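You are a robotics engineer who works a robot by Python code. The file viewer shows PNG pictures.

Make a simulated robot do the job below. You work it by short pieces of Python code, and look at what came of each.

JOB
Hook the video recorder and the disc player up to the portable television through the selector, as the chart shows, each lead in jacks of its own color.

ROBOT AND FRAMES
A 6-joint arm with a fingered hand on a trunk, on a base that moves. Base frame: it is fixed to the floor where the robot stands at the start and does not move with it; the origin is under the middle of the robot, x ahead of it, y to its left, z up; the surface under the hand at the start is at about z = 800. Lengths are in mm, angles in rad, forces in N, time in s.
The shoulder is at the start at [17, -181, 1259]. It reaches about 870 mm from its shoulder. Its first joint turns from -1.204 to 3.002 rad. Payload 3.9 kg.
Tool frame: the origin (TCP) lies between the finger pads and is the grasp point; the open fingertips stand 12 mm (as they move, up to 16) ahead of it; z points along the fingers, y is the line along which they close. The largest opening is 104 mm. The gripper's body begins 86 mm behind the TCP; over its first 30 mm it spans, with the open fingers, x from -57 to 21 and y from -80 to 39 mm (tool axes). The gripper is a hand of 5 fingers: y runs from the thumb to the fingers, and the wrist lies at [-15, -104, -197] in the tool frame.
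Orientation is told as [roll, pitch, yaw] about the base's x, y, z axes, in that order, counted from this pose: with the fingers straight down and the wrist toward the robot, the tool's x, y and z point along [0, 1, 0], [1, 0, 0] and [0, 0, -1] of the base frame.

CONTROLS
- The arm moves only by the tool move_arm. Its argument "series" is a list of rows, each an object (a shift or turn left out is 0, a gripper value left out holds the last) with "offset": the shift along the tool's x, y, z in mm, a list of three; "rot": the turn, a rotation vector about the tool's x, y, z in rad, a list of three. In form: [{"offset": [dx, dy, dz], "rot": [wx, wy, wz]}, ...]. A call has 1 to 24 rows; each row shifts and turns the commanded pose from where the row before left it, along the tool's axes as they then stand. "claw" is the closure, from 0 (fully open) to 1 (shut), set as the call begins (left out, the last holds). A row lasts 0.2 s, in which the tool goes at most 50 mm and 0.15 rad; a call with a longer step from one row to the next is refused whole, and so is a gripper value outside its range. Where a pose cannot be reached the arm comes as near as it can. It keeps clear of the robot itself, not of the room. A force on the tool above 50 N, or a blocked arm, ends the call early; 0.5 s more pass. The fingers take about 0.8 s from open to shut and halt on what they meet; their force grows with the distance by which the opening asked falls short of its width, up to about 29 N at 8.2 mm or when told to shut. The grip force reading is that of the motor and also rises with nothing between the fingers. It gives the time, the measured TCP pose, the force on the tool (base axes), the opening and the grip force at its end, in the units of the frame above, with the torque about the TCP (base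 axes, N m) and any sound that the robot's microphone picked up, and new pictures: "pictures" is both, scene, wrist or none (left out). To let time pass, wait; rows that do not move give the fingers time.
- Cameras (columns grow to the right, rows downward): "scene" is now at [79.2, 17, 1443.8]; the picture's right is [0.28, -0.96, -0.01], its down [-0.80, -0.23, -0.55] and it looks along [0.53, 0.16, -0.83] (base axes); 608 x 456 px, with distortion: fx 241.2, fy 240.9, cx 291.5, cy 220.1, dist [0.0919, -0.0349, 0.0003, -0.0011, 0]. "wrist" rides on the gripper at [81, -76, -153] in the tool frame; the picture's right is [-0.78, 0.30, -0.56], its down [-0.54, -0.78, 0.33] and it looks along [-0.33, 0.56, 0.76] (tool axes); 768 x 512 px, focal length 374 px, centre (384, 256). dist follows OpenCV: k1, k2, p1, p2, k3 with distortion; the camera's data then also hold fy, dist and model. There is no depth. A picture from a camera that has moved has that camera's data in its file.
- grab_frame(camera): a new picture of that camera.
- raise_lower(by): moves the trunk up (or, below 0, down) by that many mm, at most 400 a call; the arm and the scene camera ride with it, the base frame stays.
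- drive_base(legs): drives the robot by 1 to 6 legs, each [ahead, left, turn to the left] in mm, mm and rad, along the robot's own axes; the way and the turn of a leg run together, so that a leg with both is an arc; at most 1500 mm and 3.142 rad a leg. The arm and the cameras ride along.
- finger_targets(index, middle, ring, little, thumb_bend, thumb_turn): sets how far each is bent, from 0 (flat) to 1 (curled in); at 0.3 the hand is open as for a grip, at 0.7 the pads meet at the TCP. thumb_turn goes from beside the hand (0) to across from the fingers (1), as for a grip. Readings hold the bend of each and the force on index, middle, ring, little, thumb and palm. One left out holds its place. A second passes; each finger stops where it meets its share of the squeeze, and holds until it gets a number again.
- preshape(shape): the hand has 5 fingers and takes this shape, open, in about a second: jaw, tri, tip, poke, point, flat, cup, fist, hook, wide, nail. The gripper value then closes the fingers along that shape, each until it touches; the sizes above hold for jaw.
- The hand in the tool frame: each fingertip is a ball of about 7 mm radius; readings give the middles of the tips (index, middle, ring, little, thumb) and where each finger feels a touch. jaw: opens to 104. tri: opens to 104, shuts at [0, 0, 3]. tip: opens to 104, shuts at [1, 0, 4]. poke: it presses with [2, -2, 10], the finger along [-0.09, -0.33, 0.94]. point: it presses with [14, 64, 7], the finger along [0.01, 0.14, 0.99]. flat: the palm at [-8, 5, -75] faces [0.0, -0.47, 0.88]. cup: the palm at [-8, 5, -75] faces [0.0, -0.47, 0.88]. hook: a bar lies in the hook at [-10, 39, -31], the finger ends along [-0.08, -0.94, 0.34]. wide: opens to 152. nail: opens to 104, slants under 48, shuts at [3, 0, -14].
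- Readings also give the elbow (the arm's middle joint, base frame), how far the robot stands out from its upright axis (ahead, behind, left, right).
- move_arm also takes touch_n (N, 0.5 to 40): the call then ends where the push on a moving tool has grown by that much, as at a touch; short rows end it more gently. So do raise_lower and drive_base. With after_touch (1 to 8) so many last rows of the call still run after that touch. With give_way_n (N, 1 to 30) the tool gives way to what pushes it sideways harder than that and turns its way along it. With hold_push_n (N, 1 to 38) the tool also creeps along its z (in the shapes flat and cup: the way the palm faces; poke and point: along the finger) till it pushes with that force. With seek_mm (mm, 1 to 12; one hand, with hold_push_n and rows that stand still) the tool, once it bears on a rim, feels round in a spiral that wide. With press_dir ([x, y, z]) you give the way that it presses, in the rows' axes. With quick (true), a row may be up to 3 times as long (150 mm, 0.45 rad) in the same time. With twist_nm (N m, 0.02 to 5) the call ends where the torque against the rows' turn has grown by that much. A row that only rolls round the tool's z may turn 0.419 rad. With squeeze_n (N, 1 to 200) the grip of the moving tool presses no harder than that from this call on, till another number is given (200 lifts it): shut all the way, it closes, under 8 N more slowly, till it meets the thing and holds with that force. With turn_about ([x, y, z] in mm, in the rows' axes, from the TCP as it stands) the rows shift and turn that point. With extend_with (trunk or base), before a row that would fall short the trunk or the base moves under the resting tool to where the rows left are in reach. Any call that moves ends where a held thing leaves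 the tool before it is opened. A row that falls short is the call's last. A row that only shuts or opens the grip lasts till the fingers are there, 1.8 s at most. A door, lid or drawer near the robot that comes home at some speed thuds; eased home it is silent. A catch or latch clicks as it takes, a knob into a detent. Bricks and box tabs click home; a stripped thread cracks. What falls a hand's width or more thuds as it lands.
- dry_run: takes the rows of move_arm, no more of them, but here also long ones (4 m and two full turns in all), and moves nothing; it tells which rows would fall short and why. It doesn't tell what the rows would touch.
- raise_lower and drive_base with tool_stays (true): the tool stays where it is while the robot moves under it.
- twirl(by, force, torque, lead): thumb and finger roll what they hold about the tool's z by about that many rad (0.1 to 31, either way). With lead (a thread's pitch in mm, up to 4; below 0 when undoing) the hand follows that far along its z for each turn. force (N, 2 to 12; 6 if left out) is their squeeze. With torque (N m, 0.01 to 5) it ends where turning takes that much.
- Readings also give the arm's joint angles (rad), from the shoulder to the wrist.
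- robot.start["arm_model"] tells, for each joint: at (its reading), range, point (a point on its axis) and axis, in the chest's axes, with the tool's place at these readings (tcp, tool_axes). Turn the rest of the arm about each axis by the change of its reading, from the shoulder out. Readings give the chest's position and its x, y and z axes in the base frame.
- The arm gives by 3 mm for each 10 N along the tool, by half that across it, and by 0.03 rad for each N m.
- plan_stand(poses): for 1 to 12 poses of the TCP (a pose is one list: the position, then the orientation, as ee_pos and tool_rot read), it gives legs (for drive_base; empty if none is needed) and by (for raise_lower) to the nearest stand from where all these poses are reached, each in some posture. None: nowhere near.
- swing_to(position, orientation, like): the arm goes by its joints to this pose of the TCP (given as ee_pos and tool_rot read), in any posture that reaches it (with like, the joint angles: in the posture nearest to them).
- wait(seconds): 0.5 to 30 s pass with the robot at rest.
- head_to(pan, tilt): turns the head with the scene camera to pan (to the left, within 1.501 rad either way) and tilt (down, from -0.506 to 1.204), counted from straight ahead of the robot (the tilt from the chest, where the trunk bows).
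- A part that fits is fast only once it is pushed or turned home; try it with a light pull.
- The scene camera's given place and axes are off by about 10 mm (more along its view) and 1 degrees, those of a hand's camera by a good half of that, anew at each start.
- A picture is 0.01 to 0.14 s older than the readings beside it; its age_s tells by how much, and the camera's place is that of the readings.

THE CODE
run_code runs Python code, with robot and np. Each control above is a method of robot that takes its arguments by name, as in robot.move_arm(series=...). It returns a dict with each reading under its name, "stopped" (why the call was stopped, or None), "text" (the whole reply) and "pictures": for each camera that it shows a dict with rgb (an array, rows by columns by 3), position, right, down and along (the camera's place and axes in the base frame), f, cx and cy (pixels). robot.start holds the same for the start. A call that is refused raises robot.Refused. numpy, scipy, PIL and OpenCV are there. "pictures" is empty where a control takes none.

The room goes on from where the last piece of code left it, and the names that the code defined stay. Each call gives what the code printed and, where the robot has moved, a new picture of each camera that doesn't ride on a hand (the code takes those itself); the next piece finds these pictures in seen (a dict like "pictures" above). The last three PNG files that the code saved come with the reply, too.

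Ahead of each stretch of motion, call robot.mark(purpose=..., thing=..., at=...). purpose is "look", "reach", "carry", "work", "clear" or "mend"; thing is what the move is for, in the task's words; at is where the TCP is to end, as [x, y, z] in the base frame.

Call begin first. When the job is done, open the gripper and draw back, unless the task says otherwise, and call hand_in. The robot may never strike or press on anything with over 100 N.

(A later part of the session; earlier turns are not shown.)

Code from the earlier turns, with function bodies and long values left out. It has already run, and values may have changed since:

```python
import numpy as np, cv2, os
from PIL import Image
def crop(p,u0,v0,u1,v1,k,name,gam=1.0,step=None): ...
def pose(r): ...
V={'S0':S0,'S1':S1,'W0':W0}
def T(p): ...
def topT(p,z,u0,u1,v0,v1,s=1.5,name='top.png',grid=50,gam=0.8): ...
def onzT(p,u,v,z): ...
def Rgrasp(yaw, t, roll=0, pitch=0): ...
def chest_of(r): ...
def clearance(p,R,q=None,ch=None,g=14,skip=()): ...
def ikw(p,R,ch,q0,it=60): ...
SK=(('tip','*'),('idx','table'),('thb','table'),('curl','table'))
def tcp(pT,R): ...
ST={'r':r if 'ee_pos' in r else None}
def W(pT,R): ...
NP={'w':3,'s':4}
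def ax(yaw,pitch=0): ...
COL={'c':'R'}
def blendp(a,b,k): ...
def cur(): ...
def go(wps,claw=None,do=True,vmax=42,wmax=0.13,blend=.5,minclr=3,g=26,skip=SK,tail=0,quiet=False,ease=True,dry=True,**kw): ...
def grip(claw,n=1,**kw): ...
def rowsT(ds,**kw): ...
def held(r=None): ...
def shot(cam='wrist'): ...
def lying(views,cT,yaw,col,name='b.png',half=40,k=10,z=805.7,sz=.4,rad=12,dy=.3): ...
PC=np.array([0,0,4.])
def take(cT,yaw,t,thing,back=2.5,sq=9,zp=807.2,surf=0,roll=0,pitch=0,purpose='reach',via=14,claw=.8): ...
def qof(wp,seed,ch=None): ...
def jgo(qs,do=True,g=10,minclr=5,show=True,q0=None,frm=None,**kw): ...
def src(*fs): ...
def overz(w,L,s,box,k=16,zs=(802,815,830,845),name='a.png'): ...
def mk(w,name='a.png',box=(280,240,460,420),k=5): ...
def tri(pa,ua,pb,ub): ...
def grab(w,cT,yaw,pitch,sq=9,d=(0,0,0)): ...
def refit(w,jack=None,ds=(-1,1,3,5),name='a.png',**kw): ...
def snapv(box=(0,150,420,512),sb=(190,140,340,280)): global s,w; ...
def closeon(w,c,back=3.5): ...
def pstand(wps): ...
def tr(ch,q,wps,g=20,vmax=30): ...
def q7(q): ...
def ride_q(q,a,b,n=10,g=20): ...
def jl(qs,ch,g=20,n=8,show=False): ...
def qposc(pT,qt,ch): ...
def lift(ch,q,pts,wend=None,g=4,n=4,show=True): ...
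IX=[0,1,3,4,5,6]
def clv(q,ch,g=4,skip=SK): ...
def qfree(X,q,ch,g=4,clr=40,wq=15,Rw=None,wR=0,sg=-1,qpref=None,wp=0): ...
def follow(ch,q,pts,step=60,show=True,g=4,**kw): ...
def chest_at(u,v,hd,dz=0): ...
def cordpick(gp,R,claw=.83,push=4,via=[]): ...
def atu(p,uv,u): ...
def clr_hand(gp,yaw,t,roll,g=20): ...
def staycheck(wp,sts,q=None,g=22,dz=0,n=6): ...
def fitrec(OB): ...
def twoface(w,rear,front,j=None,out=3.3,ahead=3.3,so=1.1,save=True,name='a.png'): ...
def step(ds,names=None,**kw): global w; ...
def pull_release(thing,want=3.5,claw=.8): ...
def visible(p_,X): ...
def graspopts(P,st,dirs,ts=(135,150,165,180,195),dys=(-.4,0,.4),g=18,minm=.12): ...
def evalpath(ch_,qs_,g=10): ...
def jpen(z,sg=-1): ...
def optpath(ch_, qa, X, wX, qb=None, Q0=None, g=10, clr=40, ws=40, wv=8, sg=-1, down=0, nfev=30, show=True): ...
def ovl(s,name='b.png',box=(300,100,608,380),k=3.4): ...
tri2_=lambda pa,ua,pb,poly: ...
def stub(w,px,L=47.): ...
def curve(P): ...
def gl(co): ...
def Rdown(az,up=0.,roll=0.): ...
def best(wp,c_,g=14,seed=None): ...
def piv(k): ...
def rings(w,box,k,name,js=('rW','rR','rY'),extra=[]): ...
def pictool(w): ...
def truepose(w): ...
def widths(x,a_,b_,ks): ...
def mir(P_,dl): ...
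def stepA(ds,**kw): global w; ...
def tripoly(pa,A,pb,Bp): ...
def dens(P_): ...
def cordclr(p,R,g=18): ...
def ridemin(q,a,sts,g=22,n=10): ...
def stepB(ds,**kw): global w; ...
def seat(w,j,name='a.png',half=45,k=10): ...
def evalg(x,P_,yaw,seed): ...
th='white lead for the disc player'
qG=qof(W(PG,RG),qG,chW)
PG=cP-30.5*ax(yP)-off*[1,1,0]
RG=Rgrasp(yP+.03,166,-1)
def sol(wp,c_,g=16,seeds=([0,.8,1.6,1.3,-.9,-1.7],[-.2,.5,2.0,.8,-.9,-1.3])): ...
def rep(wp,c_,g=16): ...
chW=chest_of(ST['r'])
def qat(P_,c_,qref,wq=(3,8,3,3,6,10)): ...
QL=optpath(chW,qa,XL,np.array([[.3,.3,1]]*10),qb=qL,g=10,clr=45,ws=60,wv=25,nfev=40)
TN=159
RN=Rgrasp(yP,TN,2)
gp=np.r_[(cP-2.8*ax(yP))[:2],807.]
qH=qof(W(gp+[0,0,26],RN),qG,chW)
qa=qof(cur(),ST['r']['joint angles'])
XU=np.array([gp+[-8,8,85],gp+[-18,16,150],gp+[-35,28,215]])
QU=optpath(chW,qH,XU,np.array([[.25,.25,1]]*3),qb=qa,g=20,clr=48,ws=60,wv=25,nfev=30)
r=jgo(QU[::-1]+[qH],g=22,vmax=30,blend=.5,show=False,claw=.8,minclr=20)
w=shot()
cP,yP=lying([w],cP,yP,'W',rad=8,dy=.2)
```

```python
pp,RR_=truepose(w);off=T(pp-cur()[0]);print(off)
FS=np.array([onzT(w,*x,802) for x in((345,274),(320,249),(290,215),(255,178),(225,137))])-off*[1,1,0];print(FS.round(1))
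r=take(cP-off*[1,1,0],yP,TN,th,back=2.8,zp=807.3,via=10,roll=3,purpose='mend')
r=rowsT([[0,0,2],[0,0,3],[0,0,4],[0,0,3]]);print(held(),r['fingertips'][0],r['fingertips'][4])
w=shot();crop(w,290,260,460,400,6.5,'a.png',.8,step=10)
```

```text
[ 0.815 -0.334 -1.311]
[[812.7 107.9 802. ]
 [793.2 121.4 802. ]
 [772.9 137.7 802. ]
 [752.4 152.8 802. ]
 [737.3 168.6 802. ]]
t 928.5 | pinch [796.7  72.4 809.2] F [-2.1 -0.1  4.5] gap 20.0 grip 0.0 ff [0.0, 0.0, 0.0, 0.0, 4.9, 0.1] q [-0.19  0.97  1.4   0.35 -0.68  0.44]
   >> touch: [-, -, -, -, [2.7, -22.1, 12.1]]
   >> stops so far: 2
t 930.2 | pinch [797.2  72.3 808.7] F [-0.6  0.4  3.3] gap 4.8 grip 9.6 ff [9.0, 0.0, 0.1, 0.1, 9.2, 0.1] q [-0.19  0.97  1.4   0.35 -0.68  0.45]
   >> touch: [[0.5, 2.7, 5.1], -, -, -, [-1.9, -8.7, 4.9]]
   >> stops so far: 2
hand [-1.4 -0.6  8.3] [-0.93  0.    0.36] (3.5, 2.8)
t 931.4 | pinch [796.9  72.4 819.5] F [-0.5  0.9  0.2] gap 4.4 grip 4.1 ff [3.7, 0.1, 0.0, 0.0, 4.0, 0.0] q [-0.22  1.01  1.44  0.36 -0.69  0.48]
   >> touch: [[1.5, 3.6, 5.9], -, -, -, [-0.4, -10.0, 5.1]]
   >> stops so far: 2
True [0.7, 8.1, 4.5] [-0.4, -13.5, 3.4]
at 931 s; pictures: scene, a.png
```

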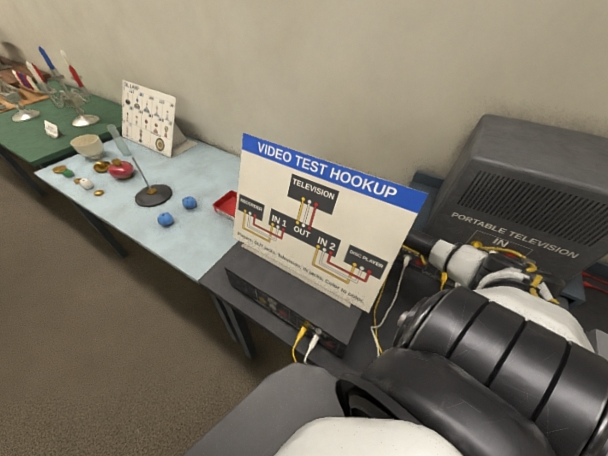

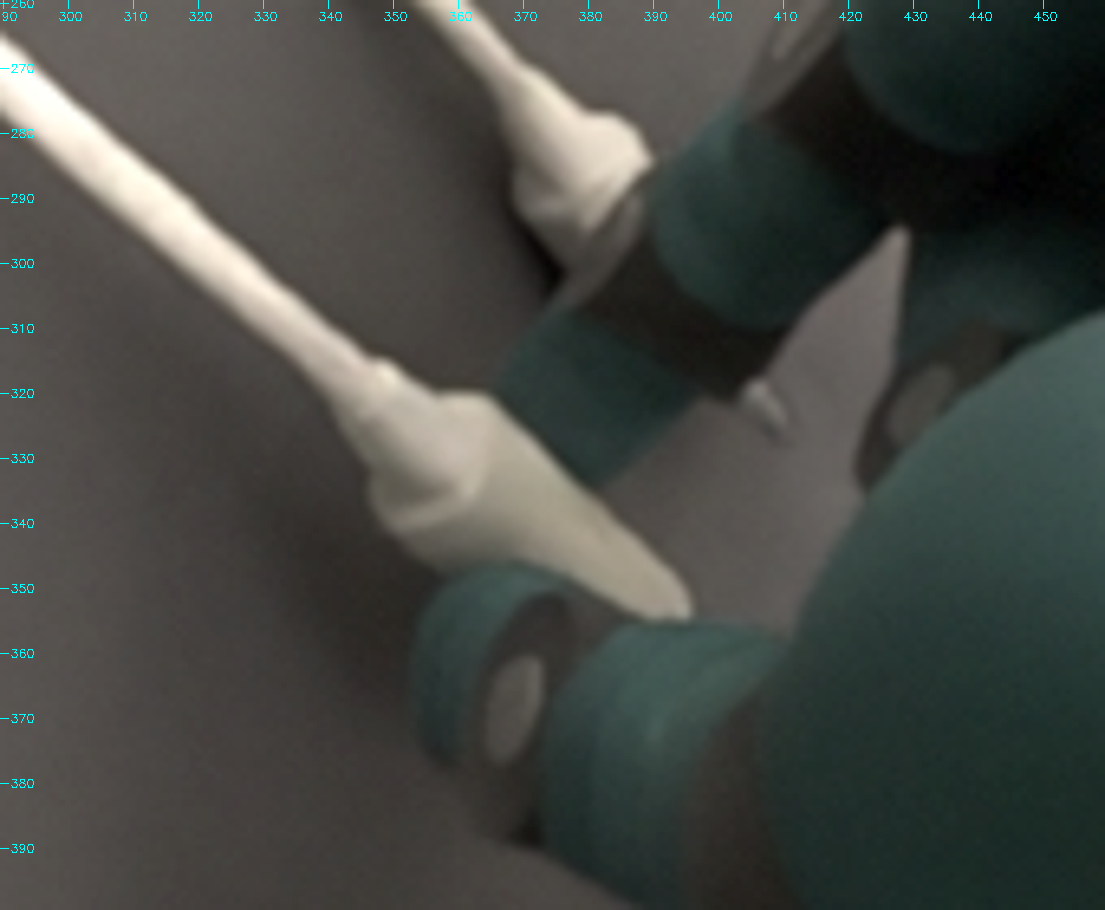

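```python
XC=np.array([788,125.6,0.]);yN=.27;RN=Rgrasp(yN,TN-2,1)
pin_=XC+(19-2.8)*ax(yN)+2.7*ax(yN+np.pi/2);pin_[2]=812.5
robot.mark(purpose='mend',thing=th+', lay it across the other strand',at=tcp(pin_,RN).tolist())
r=go([W([803,98,826],Rgrasp(-.25,TN-1,2)),W(pin_+[0,-4,10],Rgrasp(yN-.06,TN-2,1)),W(pin_,RN)],vmax=12,wmax=.09,g=12,tail=1,minclr=10)
w=shot();Image.fromarray(w['rgb']).save('b.png');crop(w,290,240,460,400,6.5,'a.png',.8,step=10);print(held())
```

```text
rows 12 ik err 0.0 jump 0.2 q end [ 0.23  0.98  0.    1.01  1.48 -0.85 -1.4 ] [(10.0, 'cam', 'shelf', 11), (22.0, 'elbow', 'chart', 11), (27.0, 'cam', 'sel', 11), (30.0, 'cam', 'rec', 0)]
t 934.5 | pinch [802.1 131.2 810.9] F [ 0.1 -0.   0. ] gap 4.5 grip 3.8 ff [4.0, 0.1, 0.1, 0.1, 3.9, 0.0] q [ 0.17  1.    1.08  1.49 -0.82 -1.35]
   >> touch: [[1.2, 2.1, 6.2], -, -, -, [-0.4, -7.7, 4.7]]
   >> stops so far: 2
True
at 935 s; pictures: scene, b.png, a.png
```

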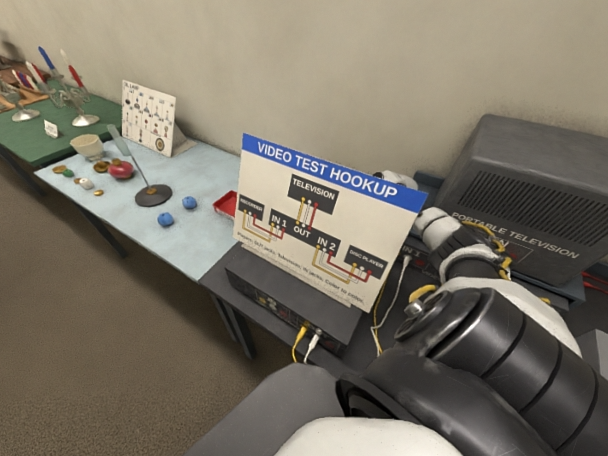

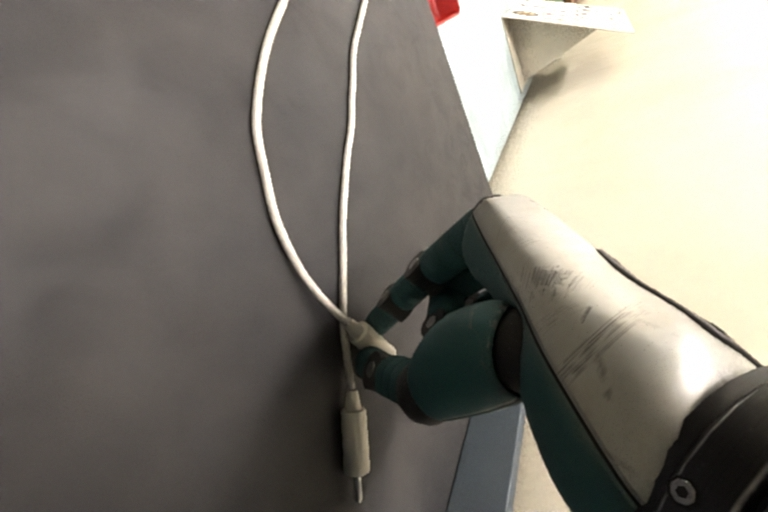

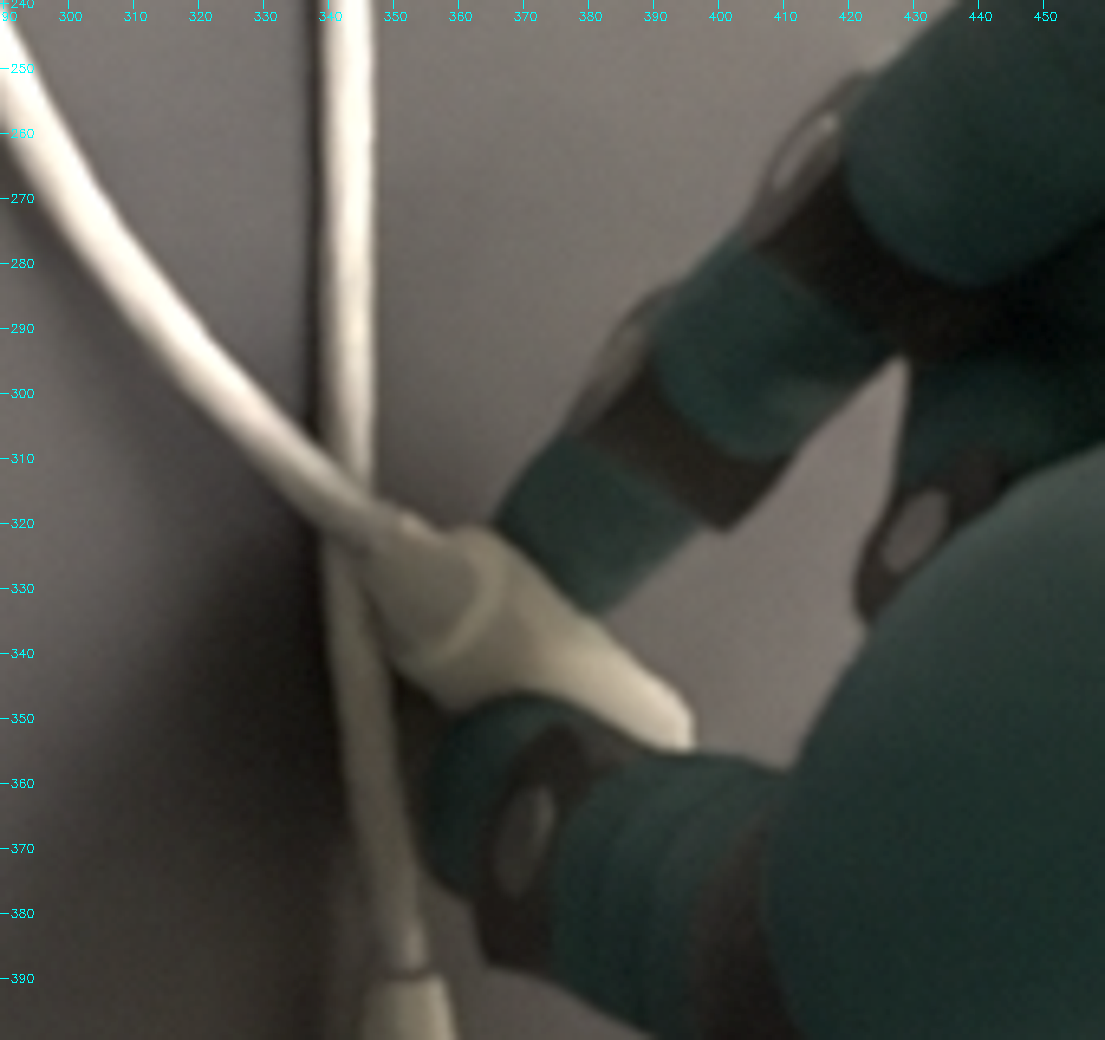

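```python
r=grip(.83)
gp=XC-27*ax(yN-.1);gp[2]=807
RG=Rgrasp(yN-.15,152,1)
robot.mark(purpose='mend',thing=th+', grip the raised cord',at=tcp(gp,RG).tolist())
p1,R1=cur()
r=go([(p1+[0,0,12],R1),W(gp+[0,0,24],RG)],vmax=14,g=18,tail=1,minclr=8)
w=shot();Image.fromarray(w['rgb']).save('a.png');im=topT(w,806,700,860,70,190,6,'b.png',grid=10,gam=.8)
```

```text
t 935.9 | pinch [802.3 131.  811. ] F [ 0.1 -0.2 -0.4] gap 16.1 grip 0.2 ff [0.0, 0.0, 0.0, 0.0, 0.1, 0.0] q [ 0.17  1.    1.08  1.49 -0.82 -1.35]
   >> stops so far: 2
rows 6 ik err 0.0 jump 0.22 q end [-0.28  1.14  0.    1.51  1.06 -0.44 -0.59] [(12.0, 'cam', 'shelf', 0), (20.0, 'cam', 'rec', 5), (29.0, 'elbow', 'chart', 0), (30.0, 'cam', 'sel', 0)]
t 938.4 | pinch [762.4 120.5 831. ] F [-0.5  0.  -0.2] gap 16.4 grip 0.1 ff [0.1, 0.1, 0.1, 0.0, 0.0, 0.0] q [-0.3   1.16  1.53  1.04 -0.43 -0.55]
   >> stops so far: 2
at 938 s; pictures: scene, a.png, b.png
```

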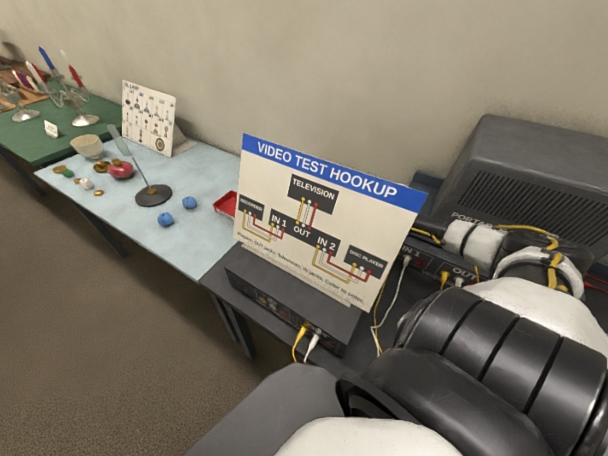

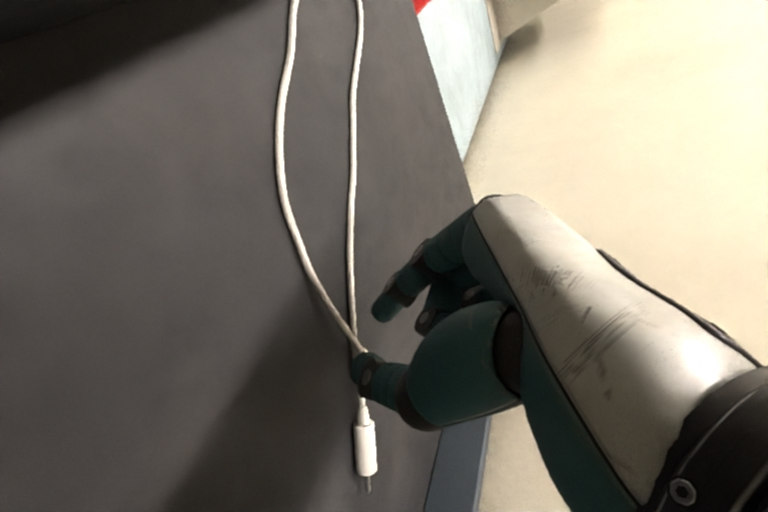

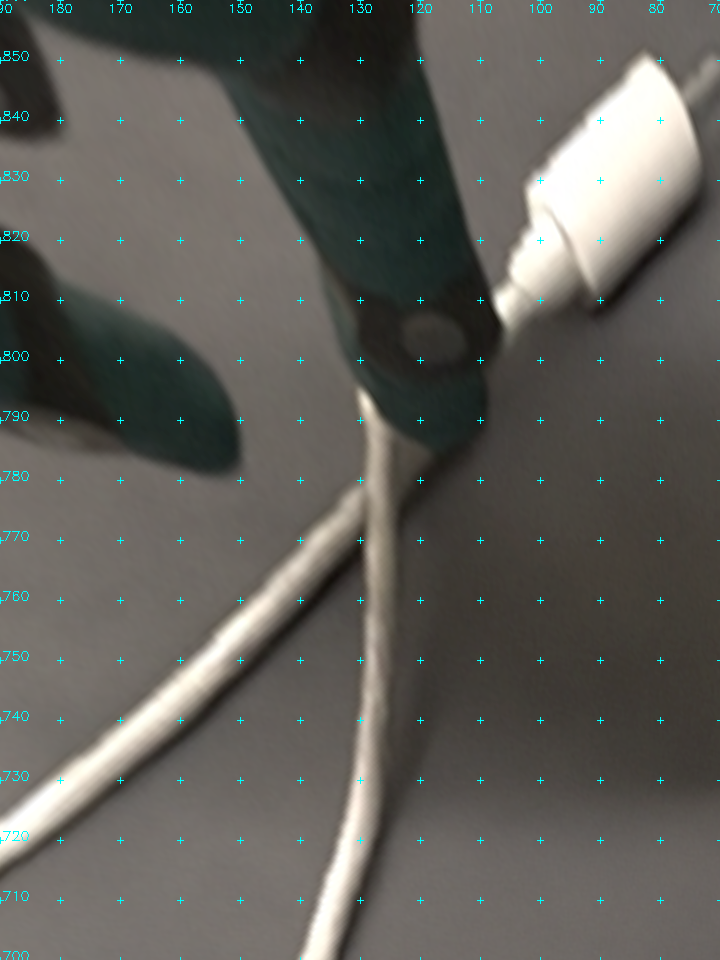

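```python
pp,RR_=truepose(w);off=T(pp-cur()[0]);print(off)
print([onzT(w,*x,805.8).round(1) for x in((352,337),(340,320),(328,302),(316,281))],[onzT(w,*x,801.7).round(1) for x in((353,320),(351,280),(351,240))])
for yw,t_ in((.2,152),(.2,148),(.3,148),(.3,152),(.35,145)):
    wp=W((760,127,807),Rgrasp(yw,t_,1));q1=qof(wp,ST['r']['joint angles']);print(yw,t_,q1[IX].round(2),[z for z in clearance(*wp,q1,chW,12,SK) if z[2]!='table'][:3])
```

```text
[ 1.032  0.697 -0.398]
[array([776.3, 126.8, 805.8]), array([760.9, 127. , 805.8]), array([746.3, 127.5, 805.8]), array([731.8, 129.2, 805.8])] [array([775.4, 138.2, 801.7]), array([758. , 154.7, 801.7]), array([741.8, 172.8, 801.7])]
0.2 152 [-0.16  1.05  1.41  1.24 -0.51 -0.92] [(7.0, 'cam', 'rec'), (22.0, 'wrist', 'shelf'), (32.0, 'wrist', 'tv')]
0.2 148 [-0.21  1.03  1.45  1.09 -0.44 -0.83] [(-1.0, 'cam', 'rec'), (17.0, 'wrist', 'shelf'), (33.0, 'wrist', 'tv')]
0.3 148 [-0.19  1.07  1.42  1.37 -0.46 -1.13] [(11.0, 'cam', 'rec'), (13.0, 'wrist', 'shelf'), (21.0, 'wrist', 'tv')]
0.3 152 [-0.13  1.07  1.37  1.46 -0.56 -1.18] [(19.0, 'cam', 'rec'), (20.0, 'wrist', 'shelf'), (24.0, 'wrist', 'tv')]
0.35 145 [-0.22  1.09  1.42  1.44 -0.41 -1.24] [(7.0, 'wrist', 'shelf'), (14.0, 'cam', 'rec'), (15.0, 'wrist', 'tv')]
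at 938 s; pictures: none, as the robot has not moved
```

```python
PG=np.array([764,127.2,807.3])-off*[1,1,0];RG=Rgrasp(.29,151,1)
r=cordpick(PG,RG,claw=.87,push=4.5,via=[W(PG+[0,0,12],RG)]);print(r['fingertips'][0],r['fingertips'][4])
w=shot();crop(w,290,240,460,400,6.5,'a.png',.8,step=10)
```

```text
t 939.9 | pinch [763.7 123.9 808.9] F [ 0.1 -2.7  3.5] gap 13.8 grip 0.1 ff [0.0, 0.0, 0.0, 0.0, 0.4, 0.0] q [-0.18  1.1   1.41  1.42 -0.51 -1.11]
   >> touch: [-, -, -, -, [2.1, -18.0, 11.2]]
   >> stops so far: 2
   miss [ 0.8 -2.6  1.6]
t 941.6 | pinch [762.  126.9 810.2] F [0.5 3.  5.1] gap 0.2 grip 11.5 ff [0.0, 0.1, 0.1, 0.0, 0.0, 0.0] q [-0.18  1.1   1.41  1.42 -0.51 -1.12]
   >> stops so far: 2
[2.1, 5.5, 4.9] [-0.4, -3.0, 2.7]
at 942 s; pictures: scene, a.png
```

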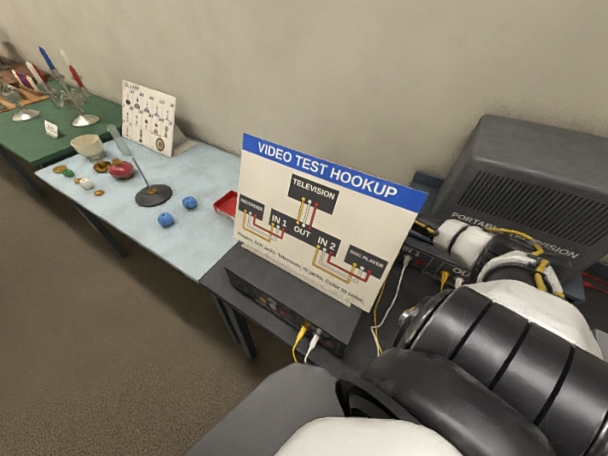

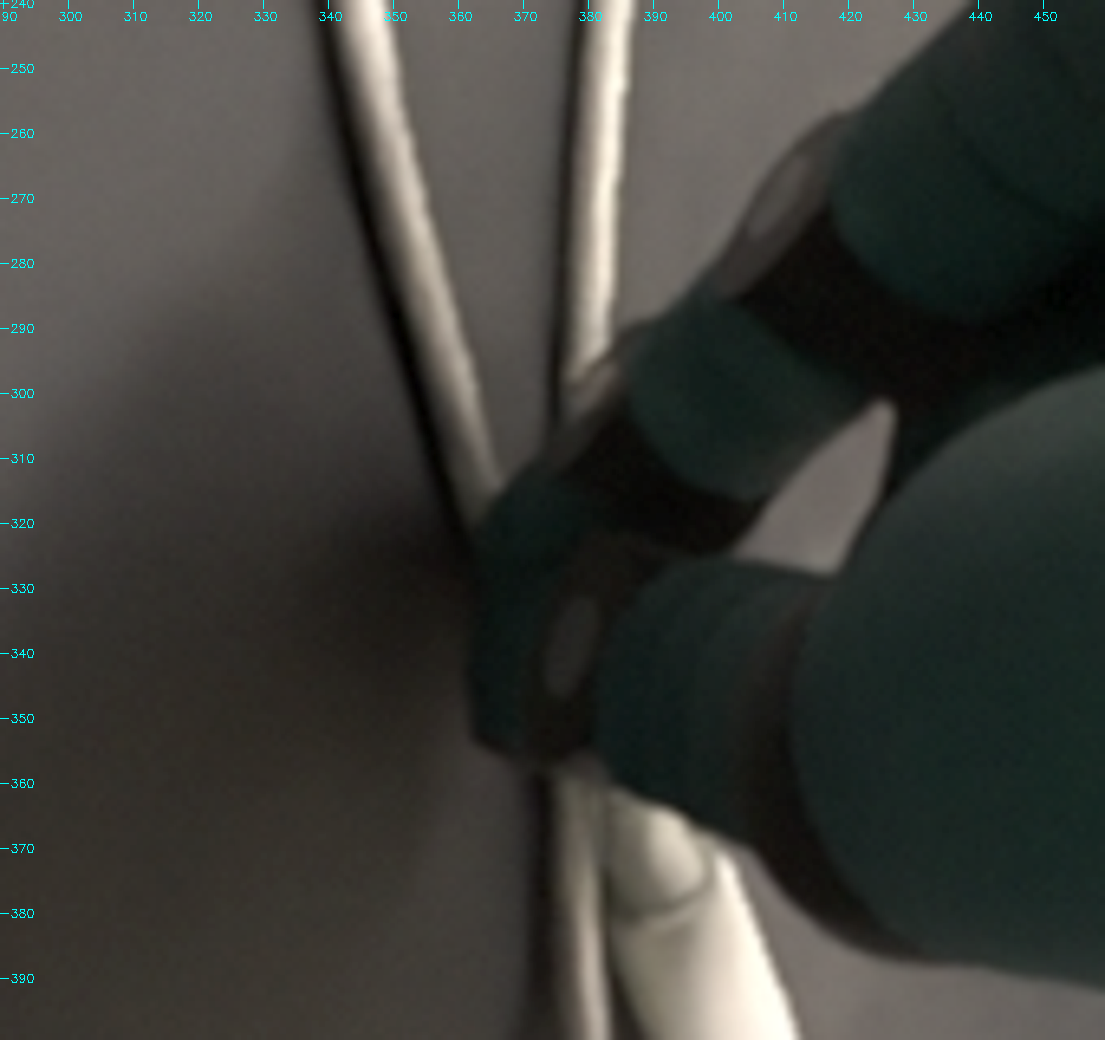

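```python
Image.fromarray(w['rgb']).save('a.png');s=shot('scene');crop(s,390,180,560,310,6.5,'b.png',.7)
r=ST['r'];print(r['text'][:420]);p,R=pose(r);q_=np.array(r['joint angles']);print(clearance(p,R,q_,chest_of(r),6)[:6])
F=np.array(r['force']);M=np.array(r['moment'])*1000;print('lever',T(np.cross(F,M)/(F@F)).round(0))
```

```text
t: 941.6
ee_pos: [705.3, 310.4, 813.7]
tool_rot: [-0.507, -0.021, 2.112]
force: [-0.2, 3.0, 5.1]
mean force: [-0.95, 1.26, 5.1]
moment: [0.05, 0.03, 0.0]
finger_gap: 0.2
finger_force: 11.5
shape: tip
bend: [0.67, 0.96, 0.98, 1.0, 0.7, 1.0]
finger forces: [0.0, 0.1, 0.1, 0.0, 0.0, 0.0]
fingertips: [[2.1, 5.5, 4.9], [-9.0, -2.8, -53.6], [-24.4, -6.6, -60.4], [-35.0, -8.3, -65.4], [-0.4, -3.0, 2.7]]
joint angles: [-0.17
[(3.0, 'tip', 'table'), (18.0, 'cam', 'rec'), (20.0, 'wrist', 'shelf'), (22.0, 'wrist', 'tv'), (30.0, 'cam', 'sel'), (56.0, 'cam', 'p_i1Y')]
lever [-2.  8. -4.]
at 944 s; pictures: a.png, b.png
```

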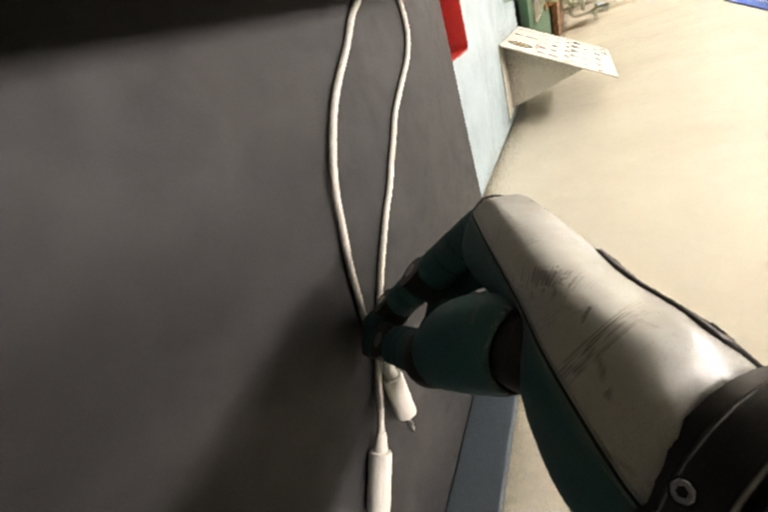

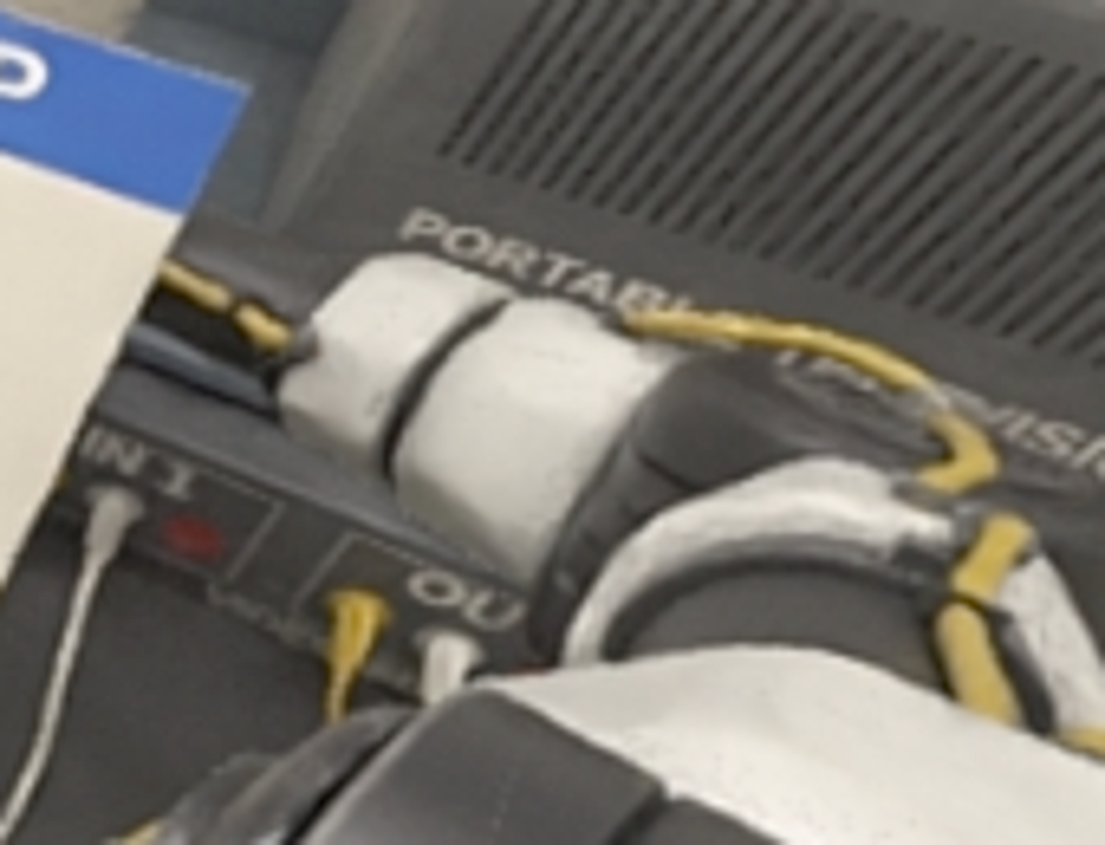

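```python
pp,RR_=truepose(w);ft=np.array(ST['r']['fingertips']);print('tips',T(pp+ft@RR_.T)[[0,4]].round(1))
print([onzT(w,*x,801.7).round(1) for x in((365,315),(352,270),(341,225))],[onzT(w,*x,801.7).round(1) for x in((380,290),(378,385))])
COL.update(c='W',ring=False);c0=onzT(w,401,398,807);print(c0);cN,yN_=lying([w],c0,0.,'W',rad=8,dy=.3,z=806.5,sz=1.)
a=topT(w,802,720,860,70,180,6,None,grid=10,gam=.6);b=topT(V['W'+str(NP['w']-2)],802,720,860,70,180,6,None,grid=10,gam=.6);Image.fromarray(np.hstack([b,a])).save('a.png')
```

```text
tips [[760.7 131.8 808.9]
 [764.3 123.9 811.8]]
[array([759. , 134.7, 801.7]), array([733.1, 139.8, 801.7]), array([710. , 146. , 801.7])] [array([758.7, 155.7, 801.7]), array([797.7, 120.6, 801.7])]
[816.704 127.554 807.   ]
lying [814.4 127.5 807.1] yaw -0.096 pitch 0.041 n [44]
at 944 s; pictures: b.png, a.png
```

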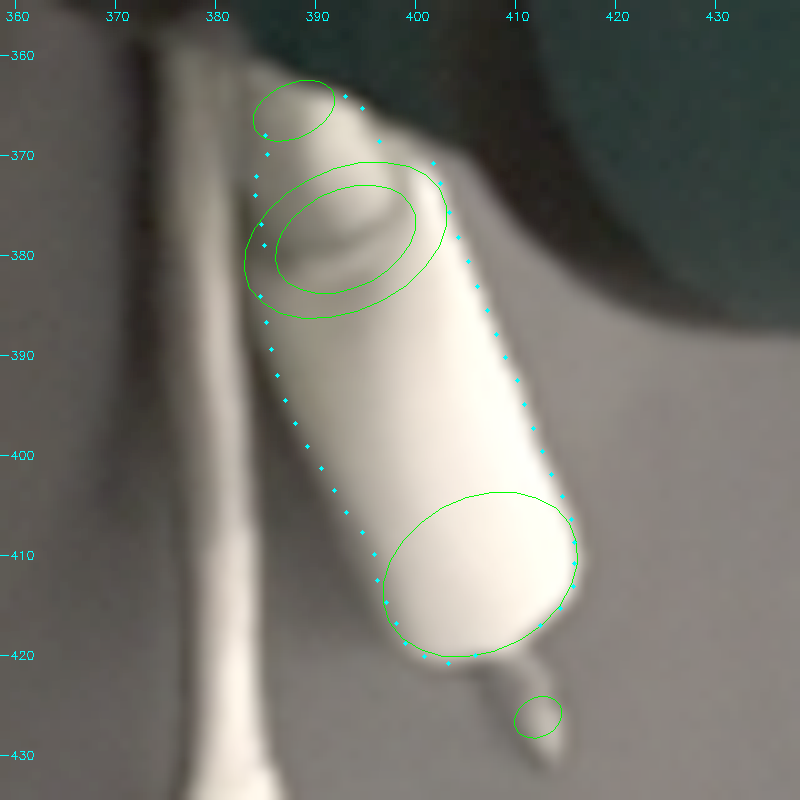

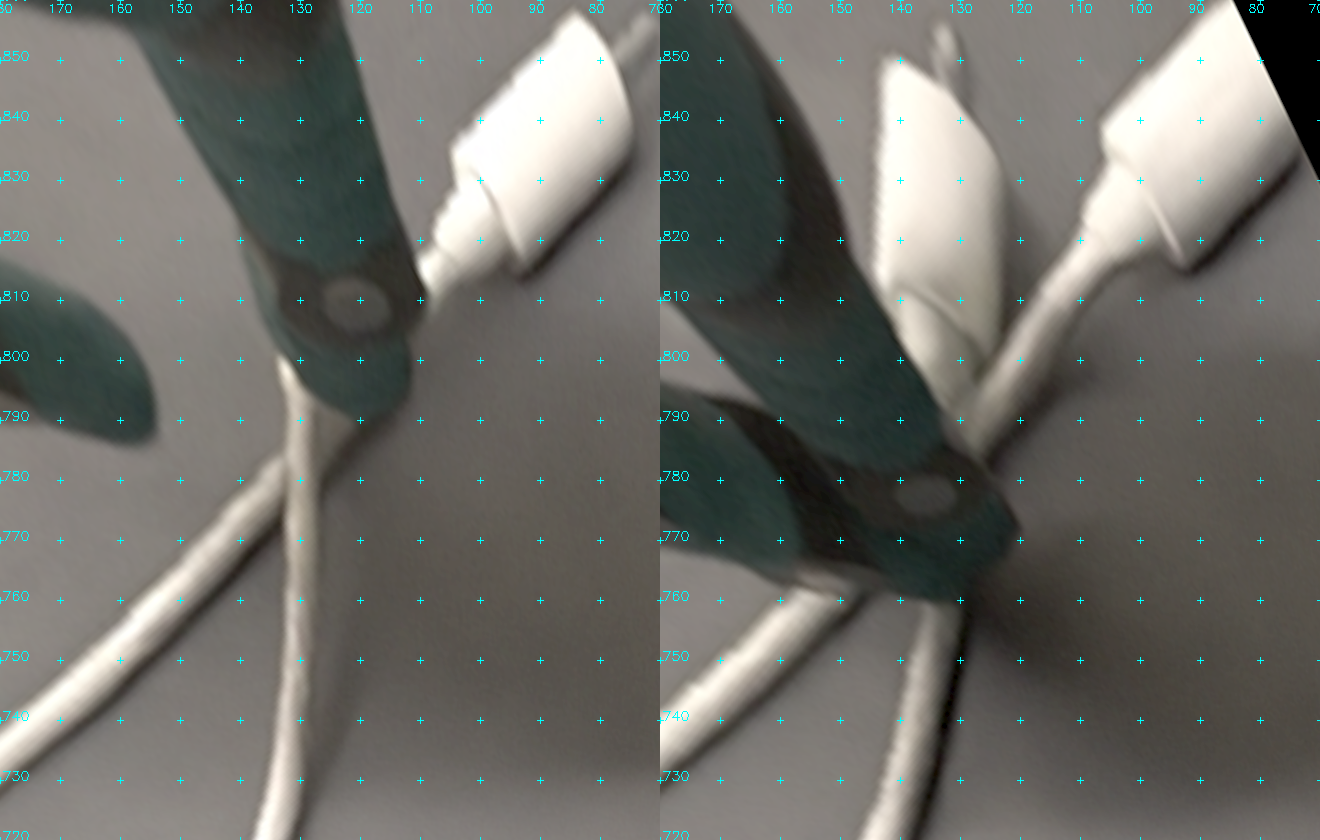

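```python
ST['est']=pose(ST['r']);p1,R1=cur()
RN=Rgrasp(.05,159,1.5)
robot.mark(purpose='mend',thing=th+', lay it across the other strand',at=tcp([815,128,807],RN).tolist())
r=go([(p1+[0,0,16],R1),W((812,128,834),RN)],vmax=14,g=16,tail=1,minclr=8,claw=.845)
w=shot();Image.fromarray(w['rgb']).save('a.png')
pp,RR_=truepose(w);off=T(pp-cur()[0]);print(off)
cN,yN=lying([w],cN,yN_,'W',rad=8,dy=.3,z=806.,sz=.5,name='b.png')
```

```text
rows 7 ik err 0.0 jump 0.08 q end [ 0.13  1.02  0.    1.16  1.31 -0.75 -0.98] [(20.0, 'cam', 'rec', 0), (22.0, 'wrist', 'tv', 0), (25.0, 'wrist', 'shelf', 0), (34.0, 'cam', 'sel', 1)]
t 946.1 | pinch [811.6 128.9 830.1] F [ 0.6 -0.7  0.4] gap 15.7 grip 0.1 ff [0.1, 0.1, 0.0, 0.1, 0.1, 0.0] q [ 0.11  1.03  1.19  1.28 -0.74 -0.93]
   >> stops so far: 2
   miss [-0.4  0.9 -3.9]
[ 0.09  -0.059 -0.841]
lying [811.4 125.1 806. ] yaw -0.181 pitch -0.006 n [51]
at 946 s; pictures: scene, a.png, b.png
```

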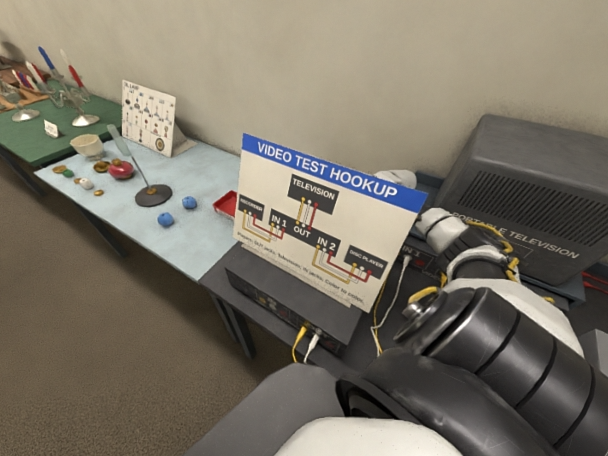

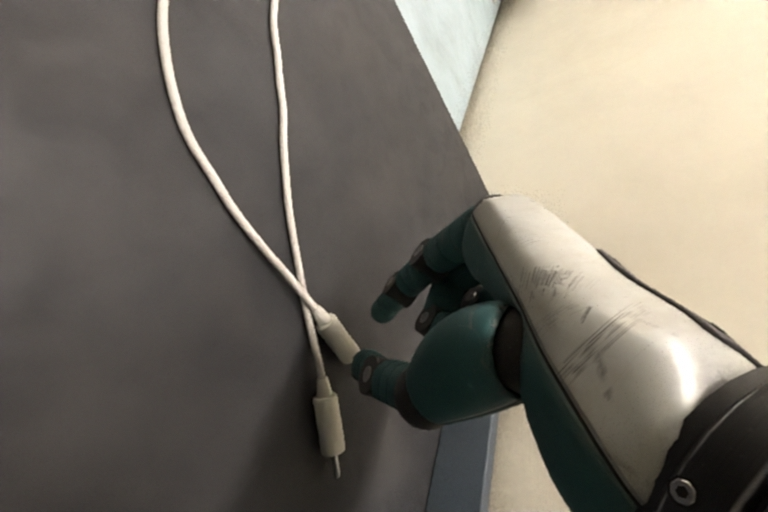

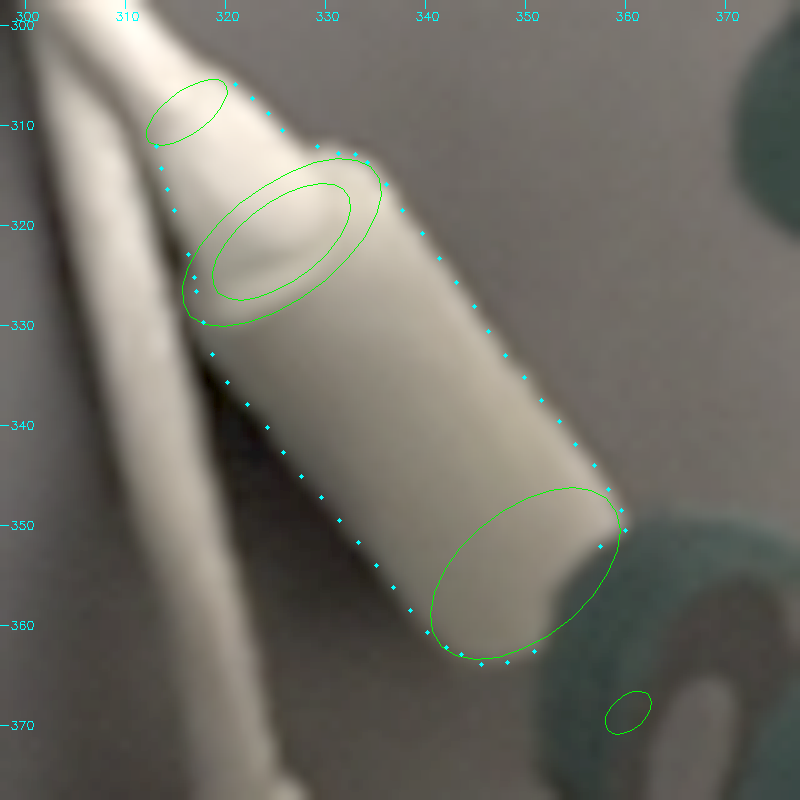

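```python
def centerline(w,pts,thr=None):
    g=w['rgb'].astype(float).mean(2);o=[]
    for x,y in pts:
        row=g[y,x-9:x+10];k=np.maximum(row-(row.max()+np.median(g[y,x-30:x-15]))/2,0);o.append((x-9+(k*np.arange(19)).sum()/k.sum(),y))
    return o
LN=centerline(w,[(312,304),(292,280),(277,262),(262,243)]);LF=centerline(w,[(316,350),(311,328),(297,262),(293,240)])
PN=np.array([onzT(w,*x,z) for x,z in zip(LN,(805.5,805.7,805.2,804.5))]);PF=np.array([onzT(w,*x,z) for x,z in zip(LF,(803,802,801.6,801.6))]);print(PN.round(1),PF.round(1))
a1,b1=PN[0,:2],PN[1,:2];a2,b2=PF[1,:2],PF[2,:2];t_=np.linalg.solve(np.c_[b1-a1,a2-b2],a2-a1);XC=a1+(b1-a1)*t_[0];print('crossing',XC,np.arctan2(*(a1-b1)[::-1]),np.arctan2(*(a2-b2)[::-1]))
for yw,t_ in((-.35,150),(-.35,155),(-.35,160),(-.2,152)):
    wp=W((*XC,807),Rgrasp(yw,t_,1));q1=qof(wp,ST['r']['joint angles']);print(yw,t_,q1[IX].round(2),[z for z in clearance(*wp,q1,chW,12,SK) if z[2]!='table'][:3])
crop(w,260,240,360,380,7,'a.png',.8,step=10)
```

```text
[[786.7 130.5 805.5]
 [769.7 132.9 805.7]
 [757.2 134.1 805.2]
 [745.2 135.7 804.5]] [[803.6 113.7 803. ]
 [794.7 121.3 802. ]
 [769.4 145.2 801.6]
 [760.4 152.7 801.6]]
crossing [784.727 130.777] -0.14054185408815292 -0.7558614524340614
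-0.35 150 [ 0.01  0.8   1.35  0.3  -0.7  -0.02] [(-12.0, 'cam', 'rec'), (22.0, 'elbow', 'chart'), (58.0, 'wrist', 'shelf')]
-0.35 155 [ 0.02  0.84  1.34  0.46 -0.71 -0.08] [(4.0, 'cam', 'rec'), (28.0, 'elbow', 'chart'), (56.0, 'wrist', 'shelf')]
-0.35 160 [ 0.04  0.88  1.32  0.63 -0.72 -0.14] [(19.0, 'cam', 'rec'), (33.0, 'elbow', 'chart'), (54.0, 'wrist', 'shelf')]
-0.2 152 [-0.03  0.88  1.36  0.56 -0.62 -0.25] [(-2.0, 'cam', 'rec'), (36.0, 'elbow', 'chart'), (45.0, 'wrist', 'shelf')]
at 946 s; pictures: a.png
```

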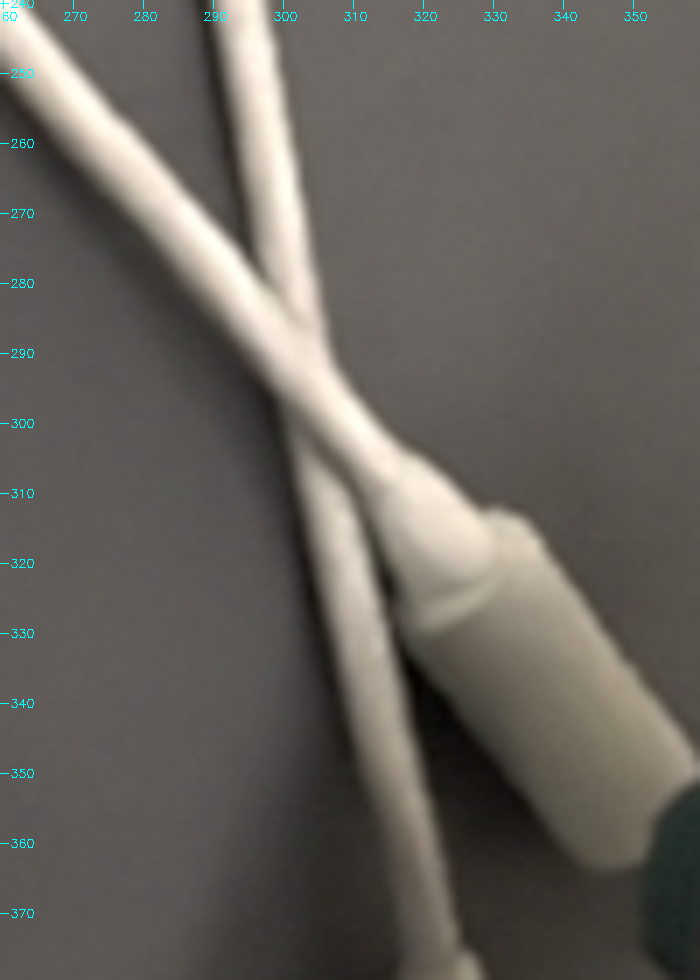

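```python
PG=np.array([XC[0]-2,XC[1]+.8,807.2])-off*[1,1,0];RG=Rgrasp(-.35,160,1)
robot.mark(purpose='mend',thing=th+', grip the raised cord',at=tcp(PG,RG).tolist())
r=go([W(PG+[0,0,16],RG),W(PG+[0,0,7],RG)],claw=.81,vmax=14,tail=1,minclr=5,g=20)
w=shot();pp,RR_=truepose(w);ft=np.array(r['fingertips']);print('tips',T(pp+ft@RR_.T)[[0,4]].round(1),'pinch',T(pp+RR_@PC).round(1))
im=topT(w,805.7,740,830,90,170,9,'a.png',grid=10,gam=.6)
```

```text
rows 6 ik err 0.0 jump 0.24 q end [ 0.02  0.89  0.    1.35  0.63 -0.73 -0.11] [(25.0, 'cam', 'rec', 5), (33.0, 'elbow', 'chart', 5), (48.0, 'wrist', 'tv', 0), (54.0, 'cam', 'shelf', 0)]
t 947.7 | pinch [781.7 130.5 815. ] F [ 0.3  0.8 -0.2] gap 18.2 grip 0.0 ff [0.0, 0.1, 0.1, 0.1, 0.1, 0.0] q [ 0.    0.91  1.37  0.62 -0.74 -0.09]
   >> stops so far: 2
tips [[789.2 148.4 814.1]
 [777.5 115.  814.3]] pinch [783.9 132.1 814.3]
at 948 s; pictures: scene, a.png
```

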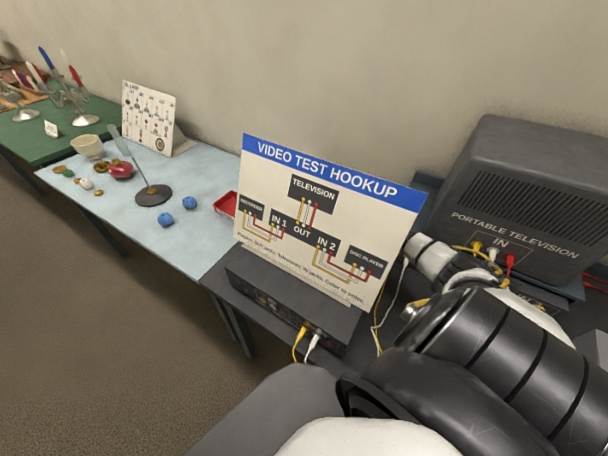

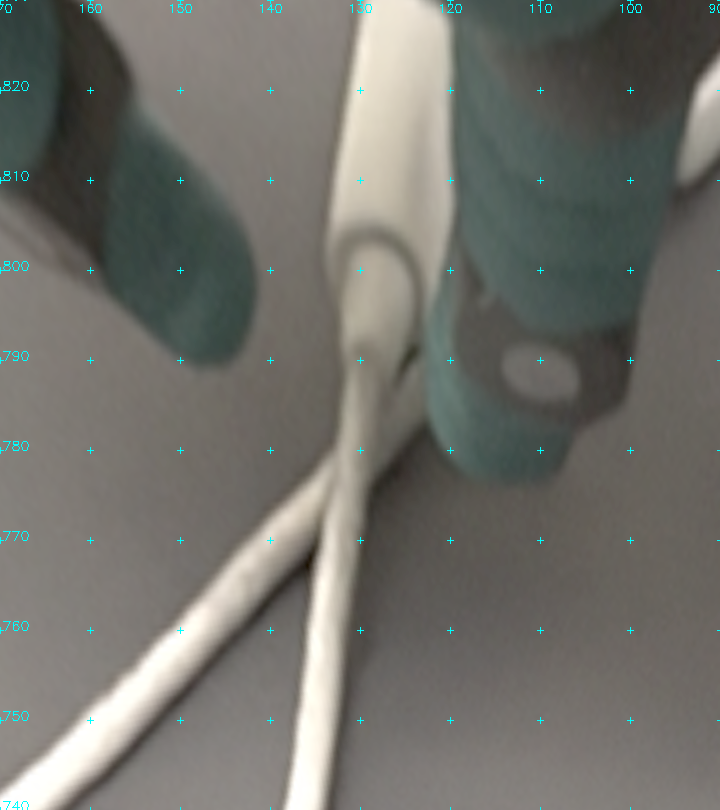

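```python
r=rowsT([[-.8,-.8,-3.5],[-.4,-.3,-3.],[0,0,-1.5],[0,0,0]])
f=T(r['force'])[2];dz=float(np.clip((f-4.5)/1.6,-2.,2))
r=rowsT([[0,0,dz],[0,0,0],[0,0,0],[0,0,0]],claw=1.0,squeeze_n=12);print(r['fingertips'][0],r['fingertips'][4])
w=shot();crop(w,290,240,460,400,6.5,'a.png',.7,step=10)
```

```text
t 948.5 | pinch [781.4 128.4 809.9] F [0.2 0.6 3.5] gap 18.9 grip 0.1 ff [1.5, 0.0, 0.0, 0.0, 3.0, 0.0] q [ 0.    0.89  1.36  0.61 -0.73 -0.1 ]
   >> touch: [[3.1, 17.7, 13.7], -, -, -, [3.5, -20.8, 11.2]]
   >> stops so far: 2
t 949.9 | pinch [782.3 131.7 809.8] F [-0.7  1.4  5.9] gap 0.2 grip 6.8 ff [0.0, 0.0, 0.0, 0.0, 2.9, 0.0] q [ 0.    0.89  1.36  0.61 -0.72 -0.1 ]
   >> touch: [-, -, -, -, [3.2, -11.0, 13.0]]
   >> stops so far: 2
[0.9, 8.0, 4.9] [-0.1, -5.8, 3.4]
at 950 s; pictures: scene, a.png
```

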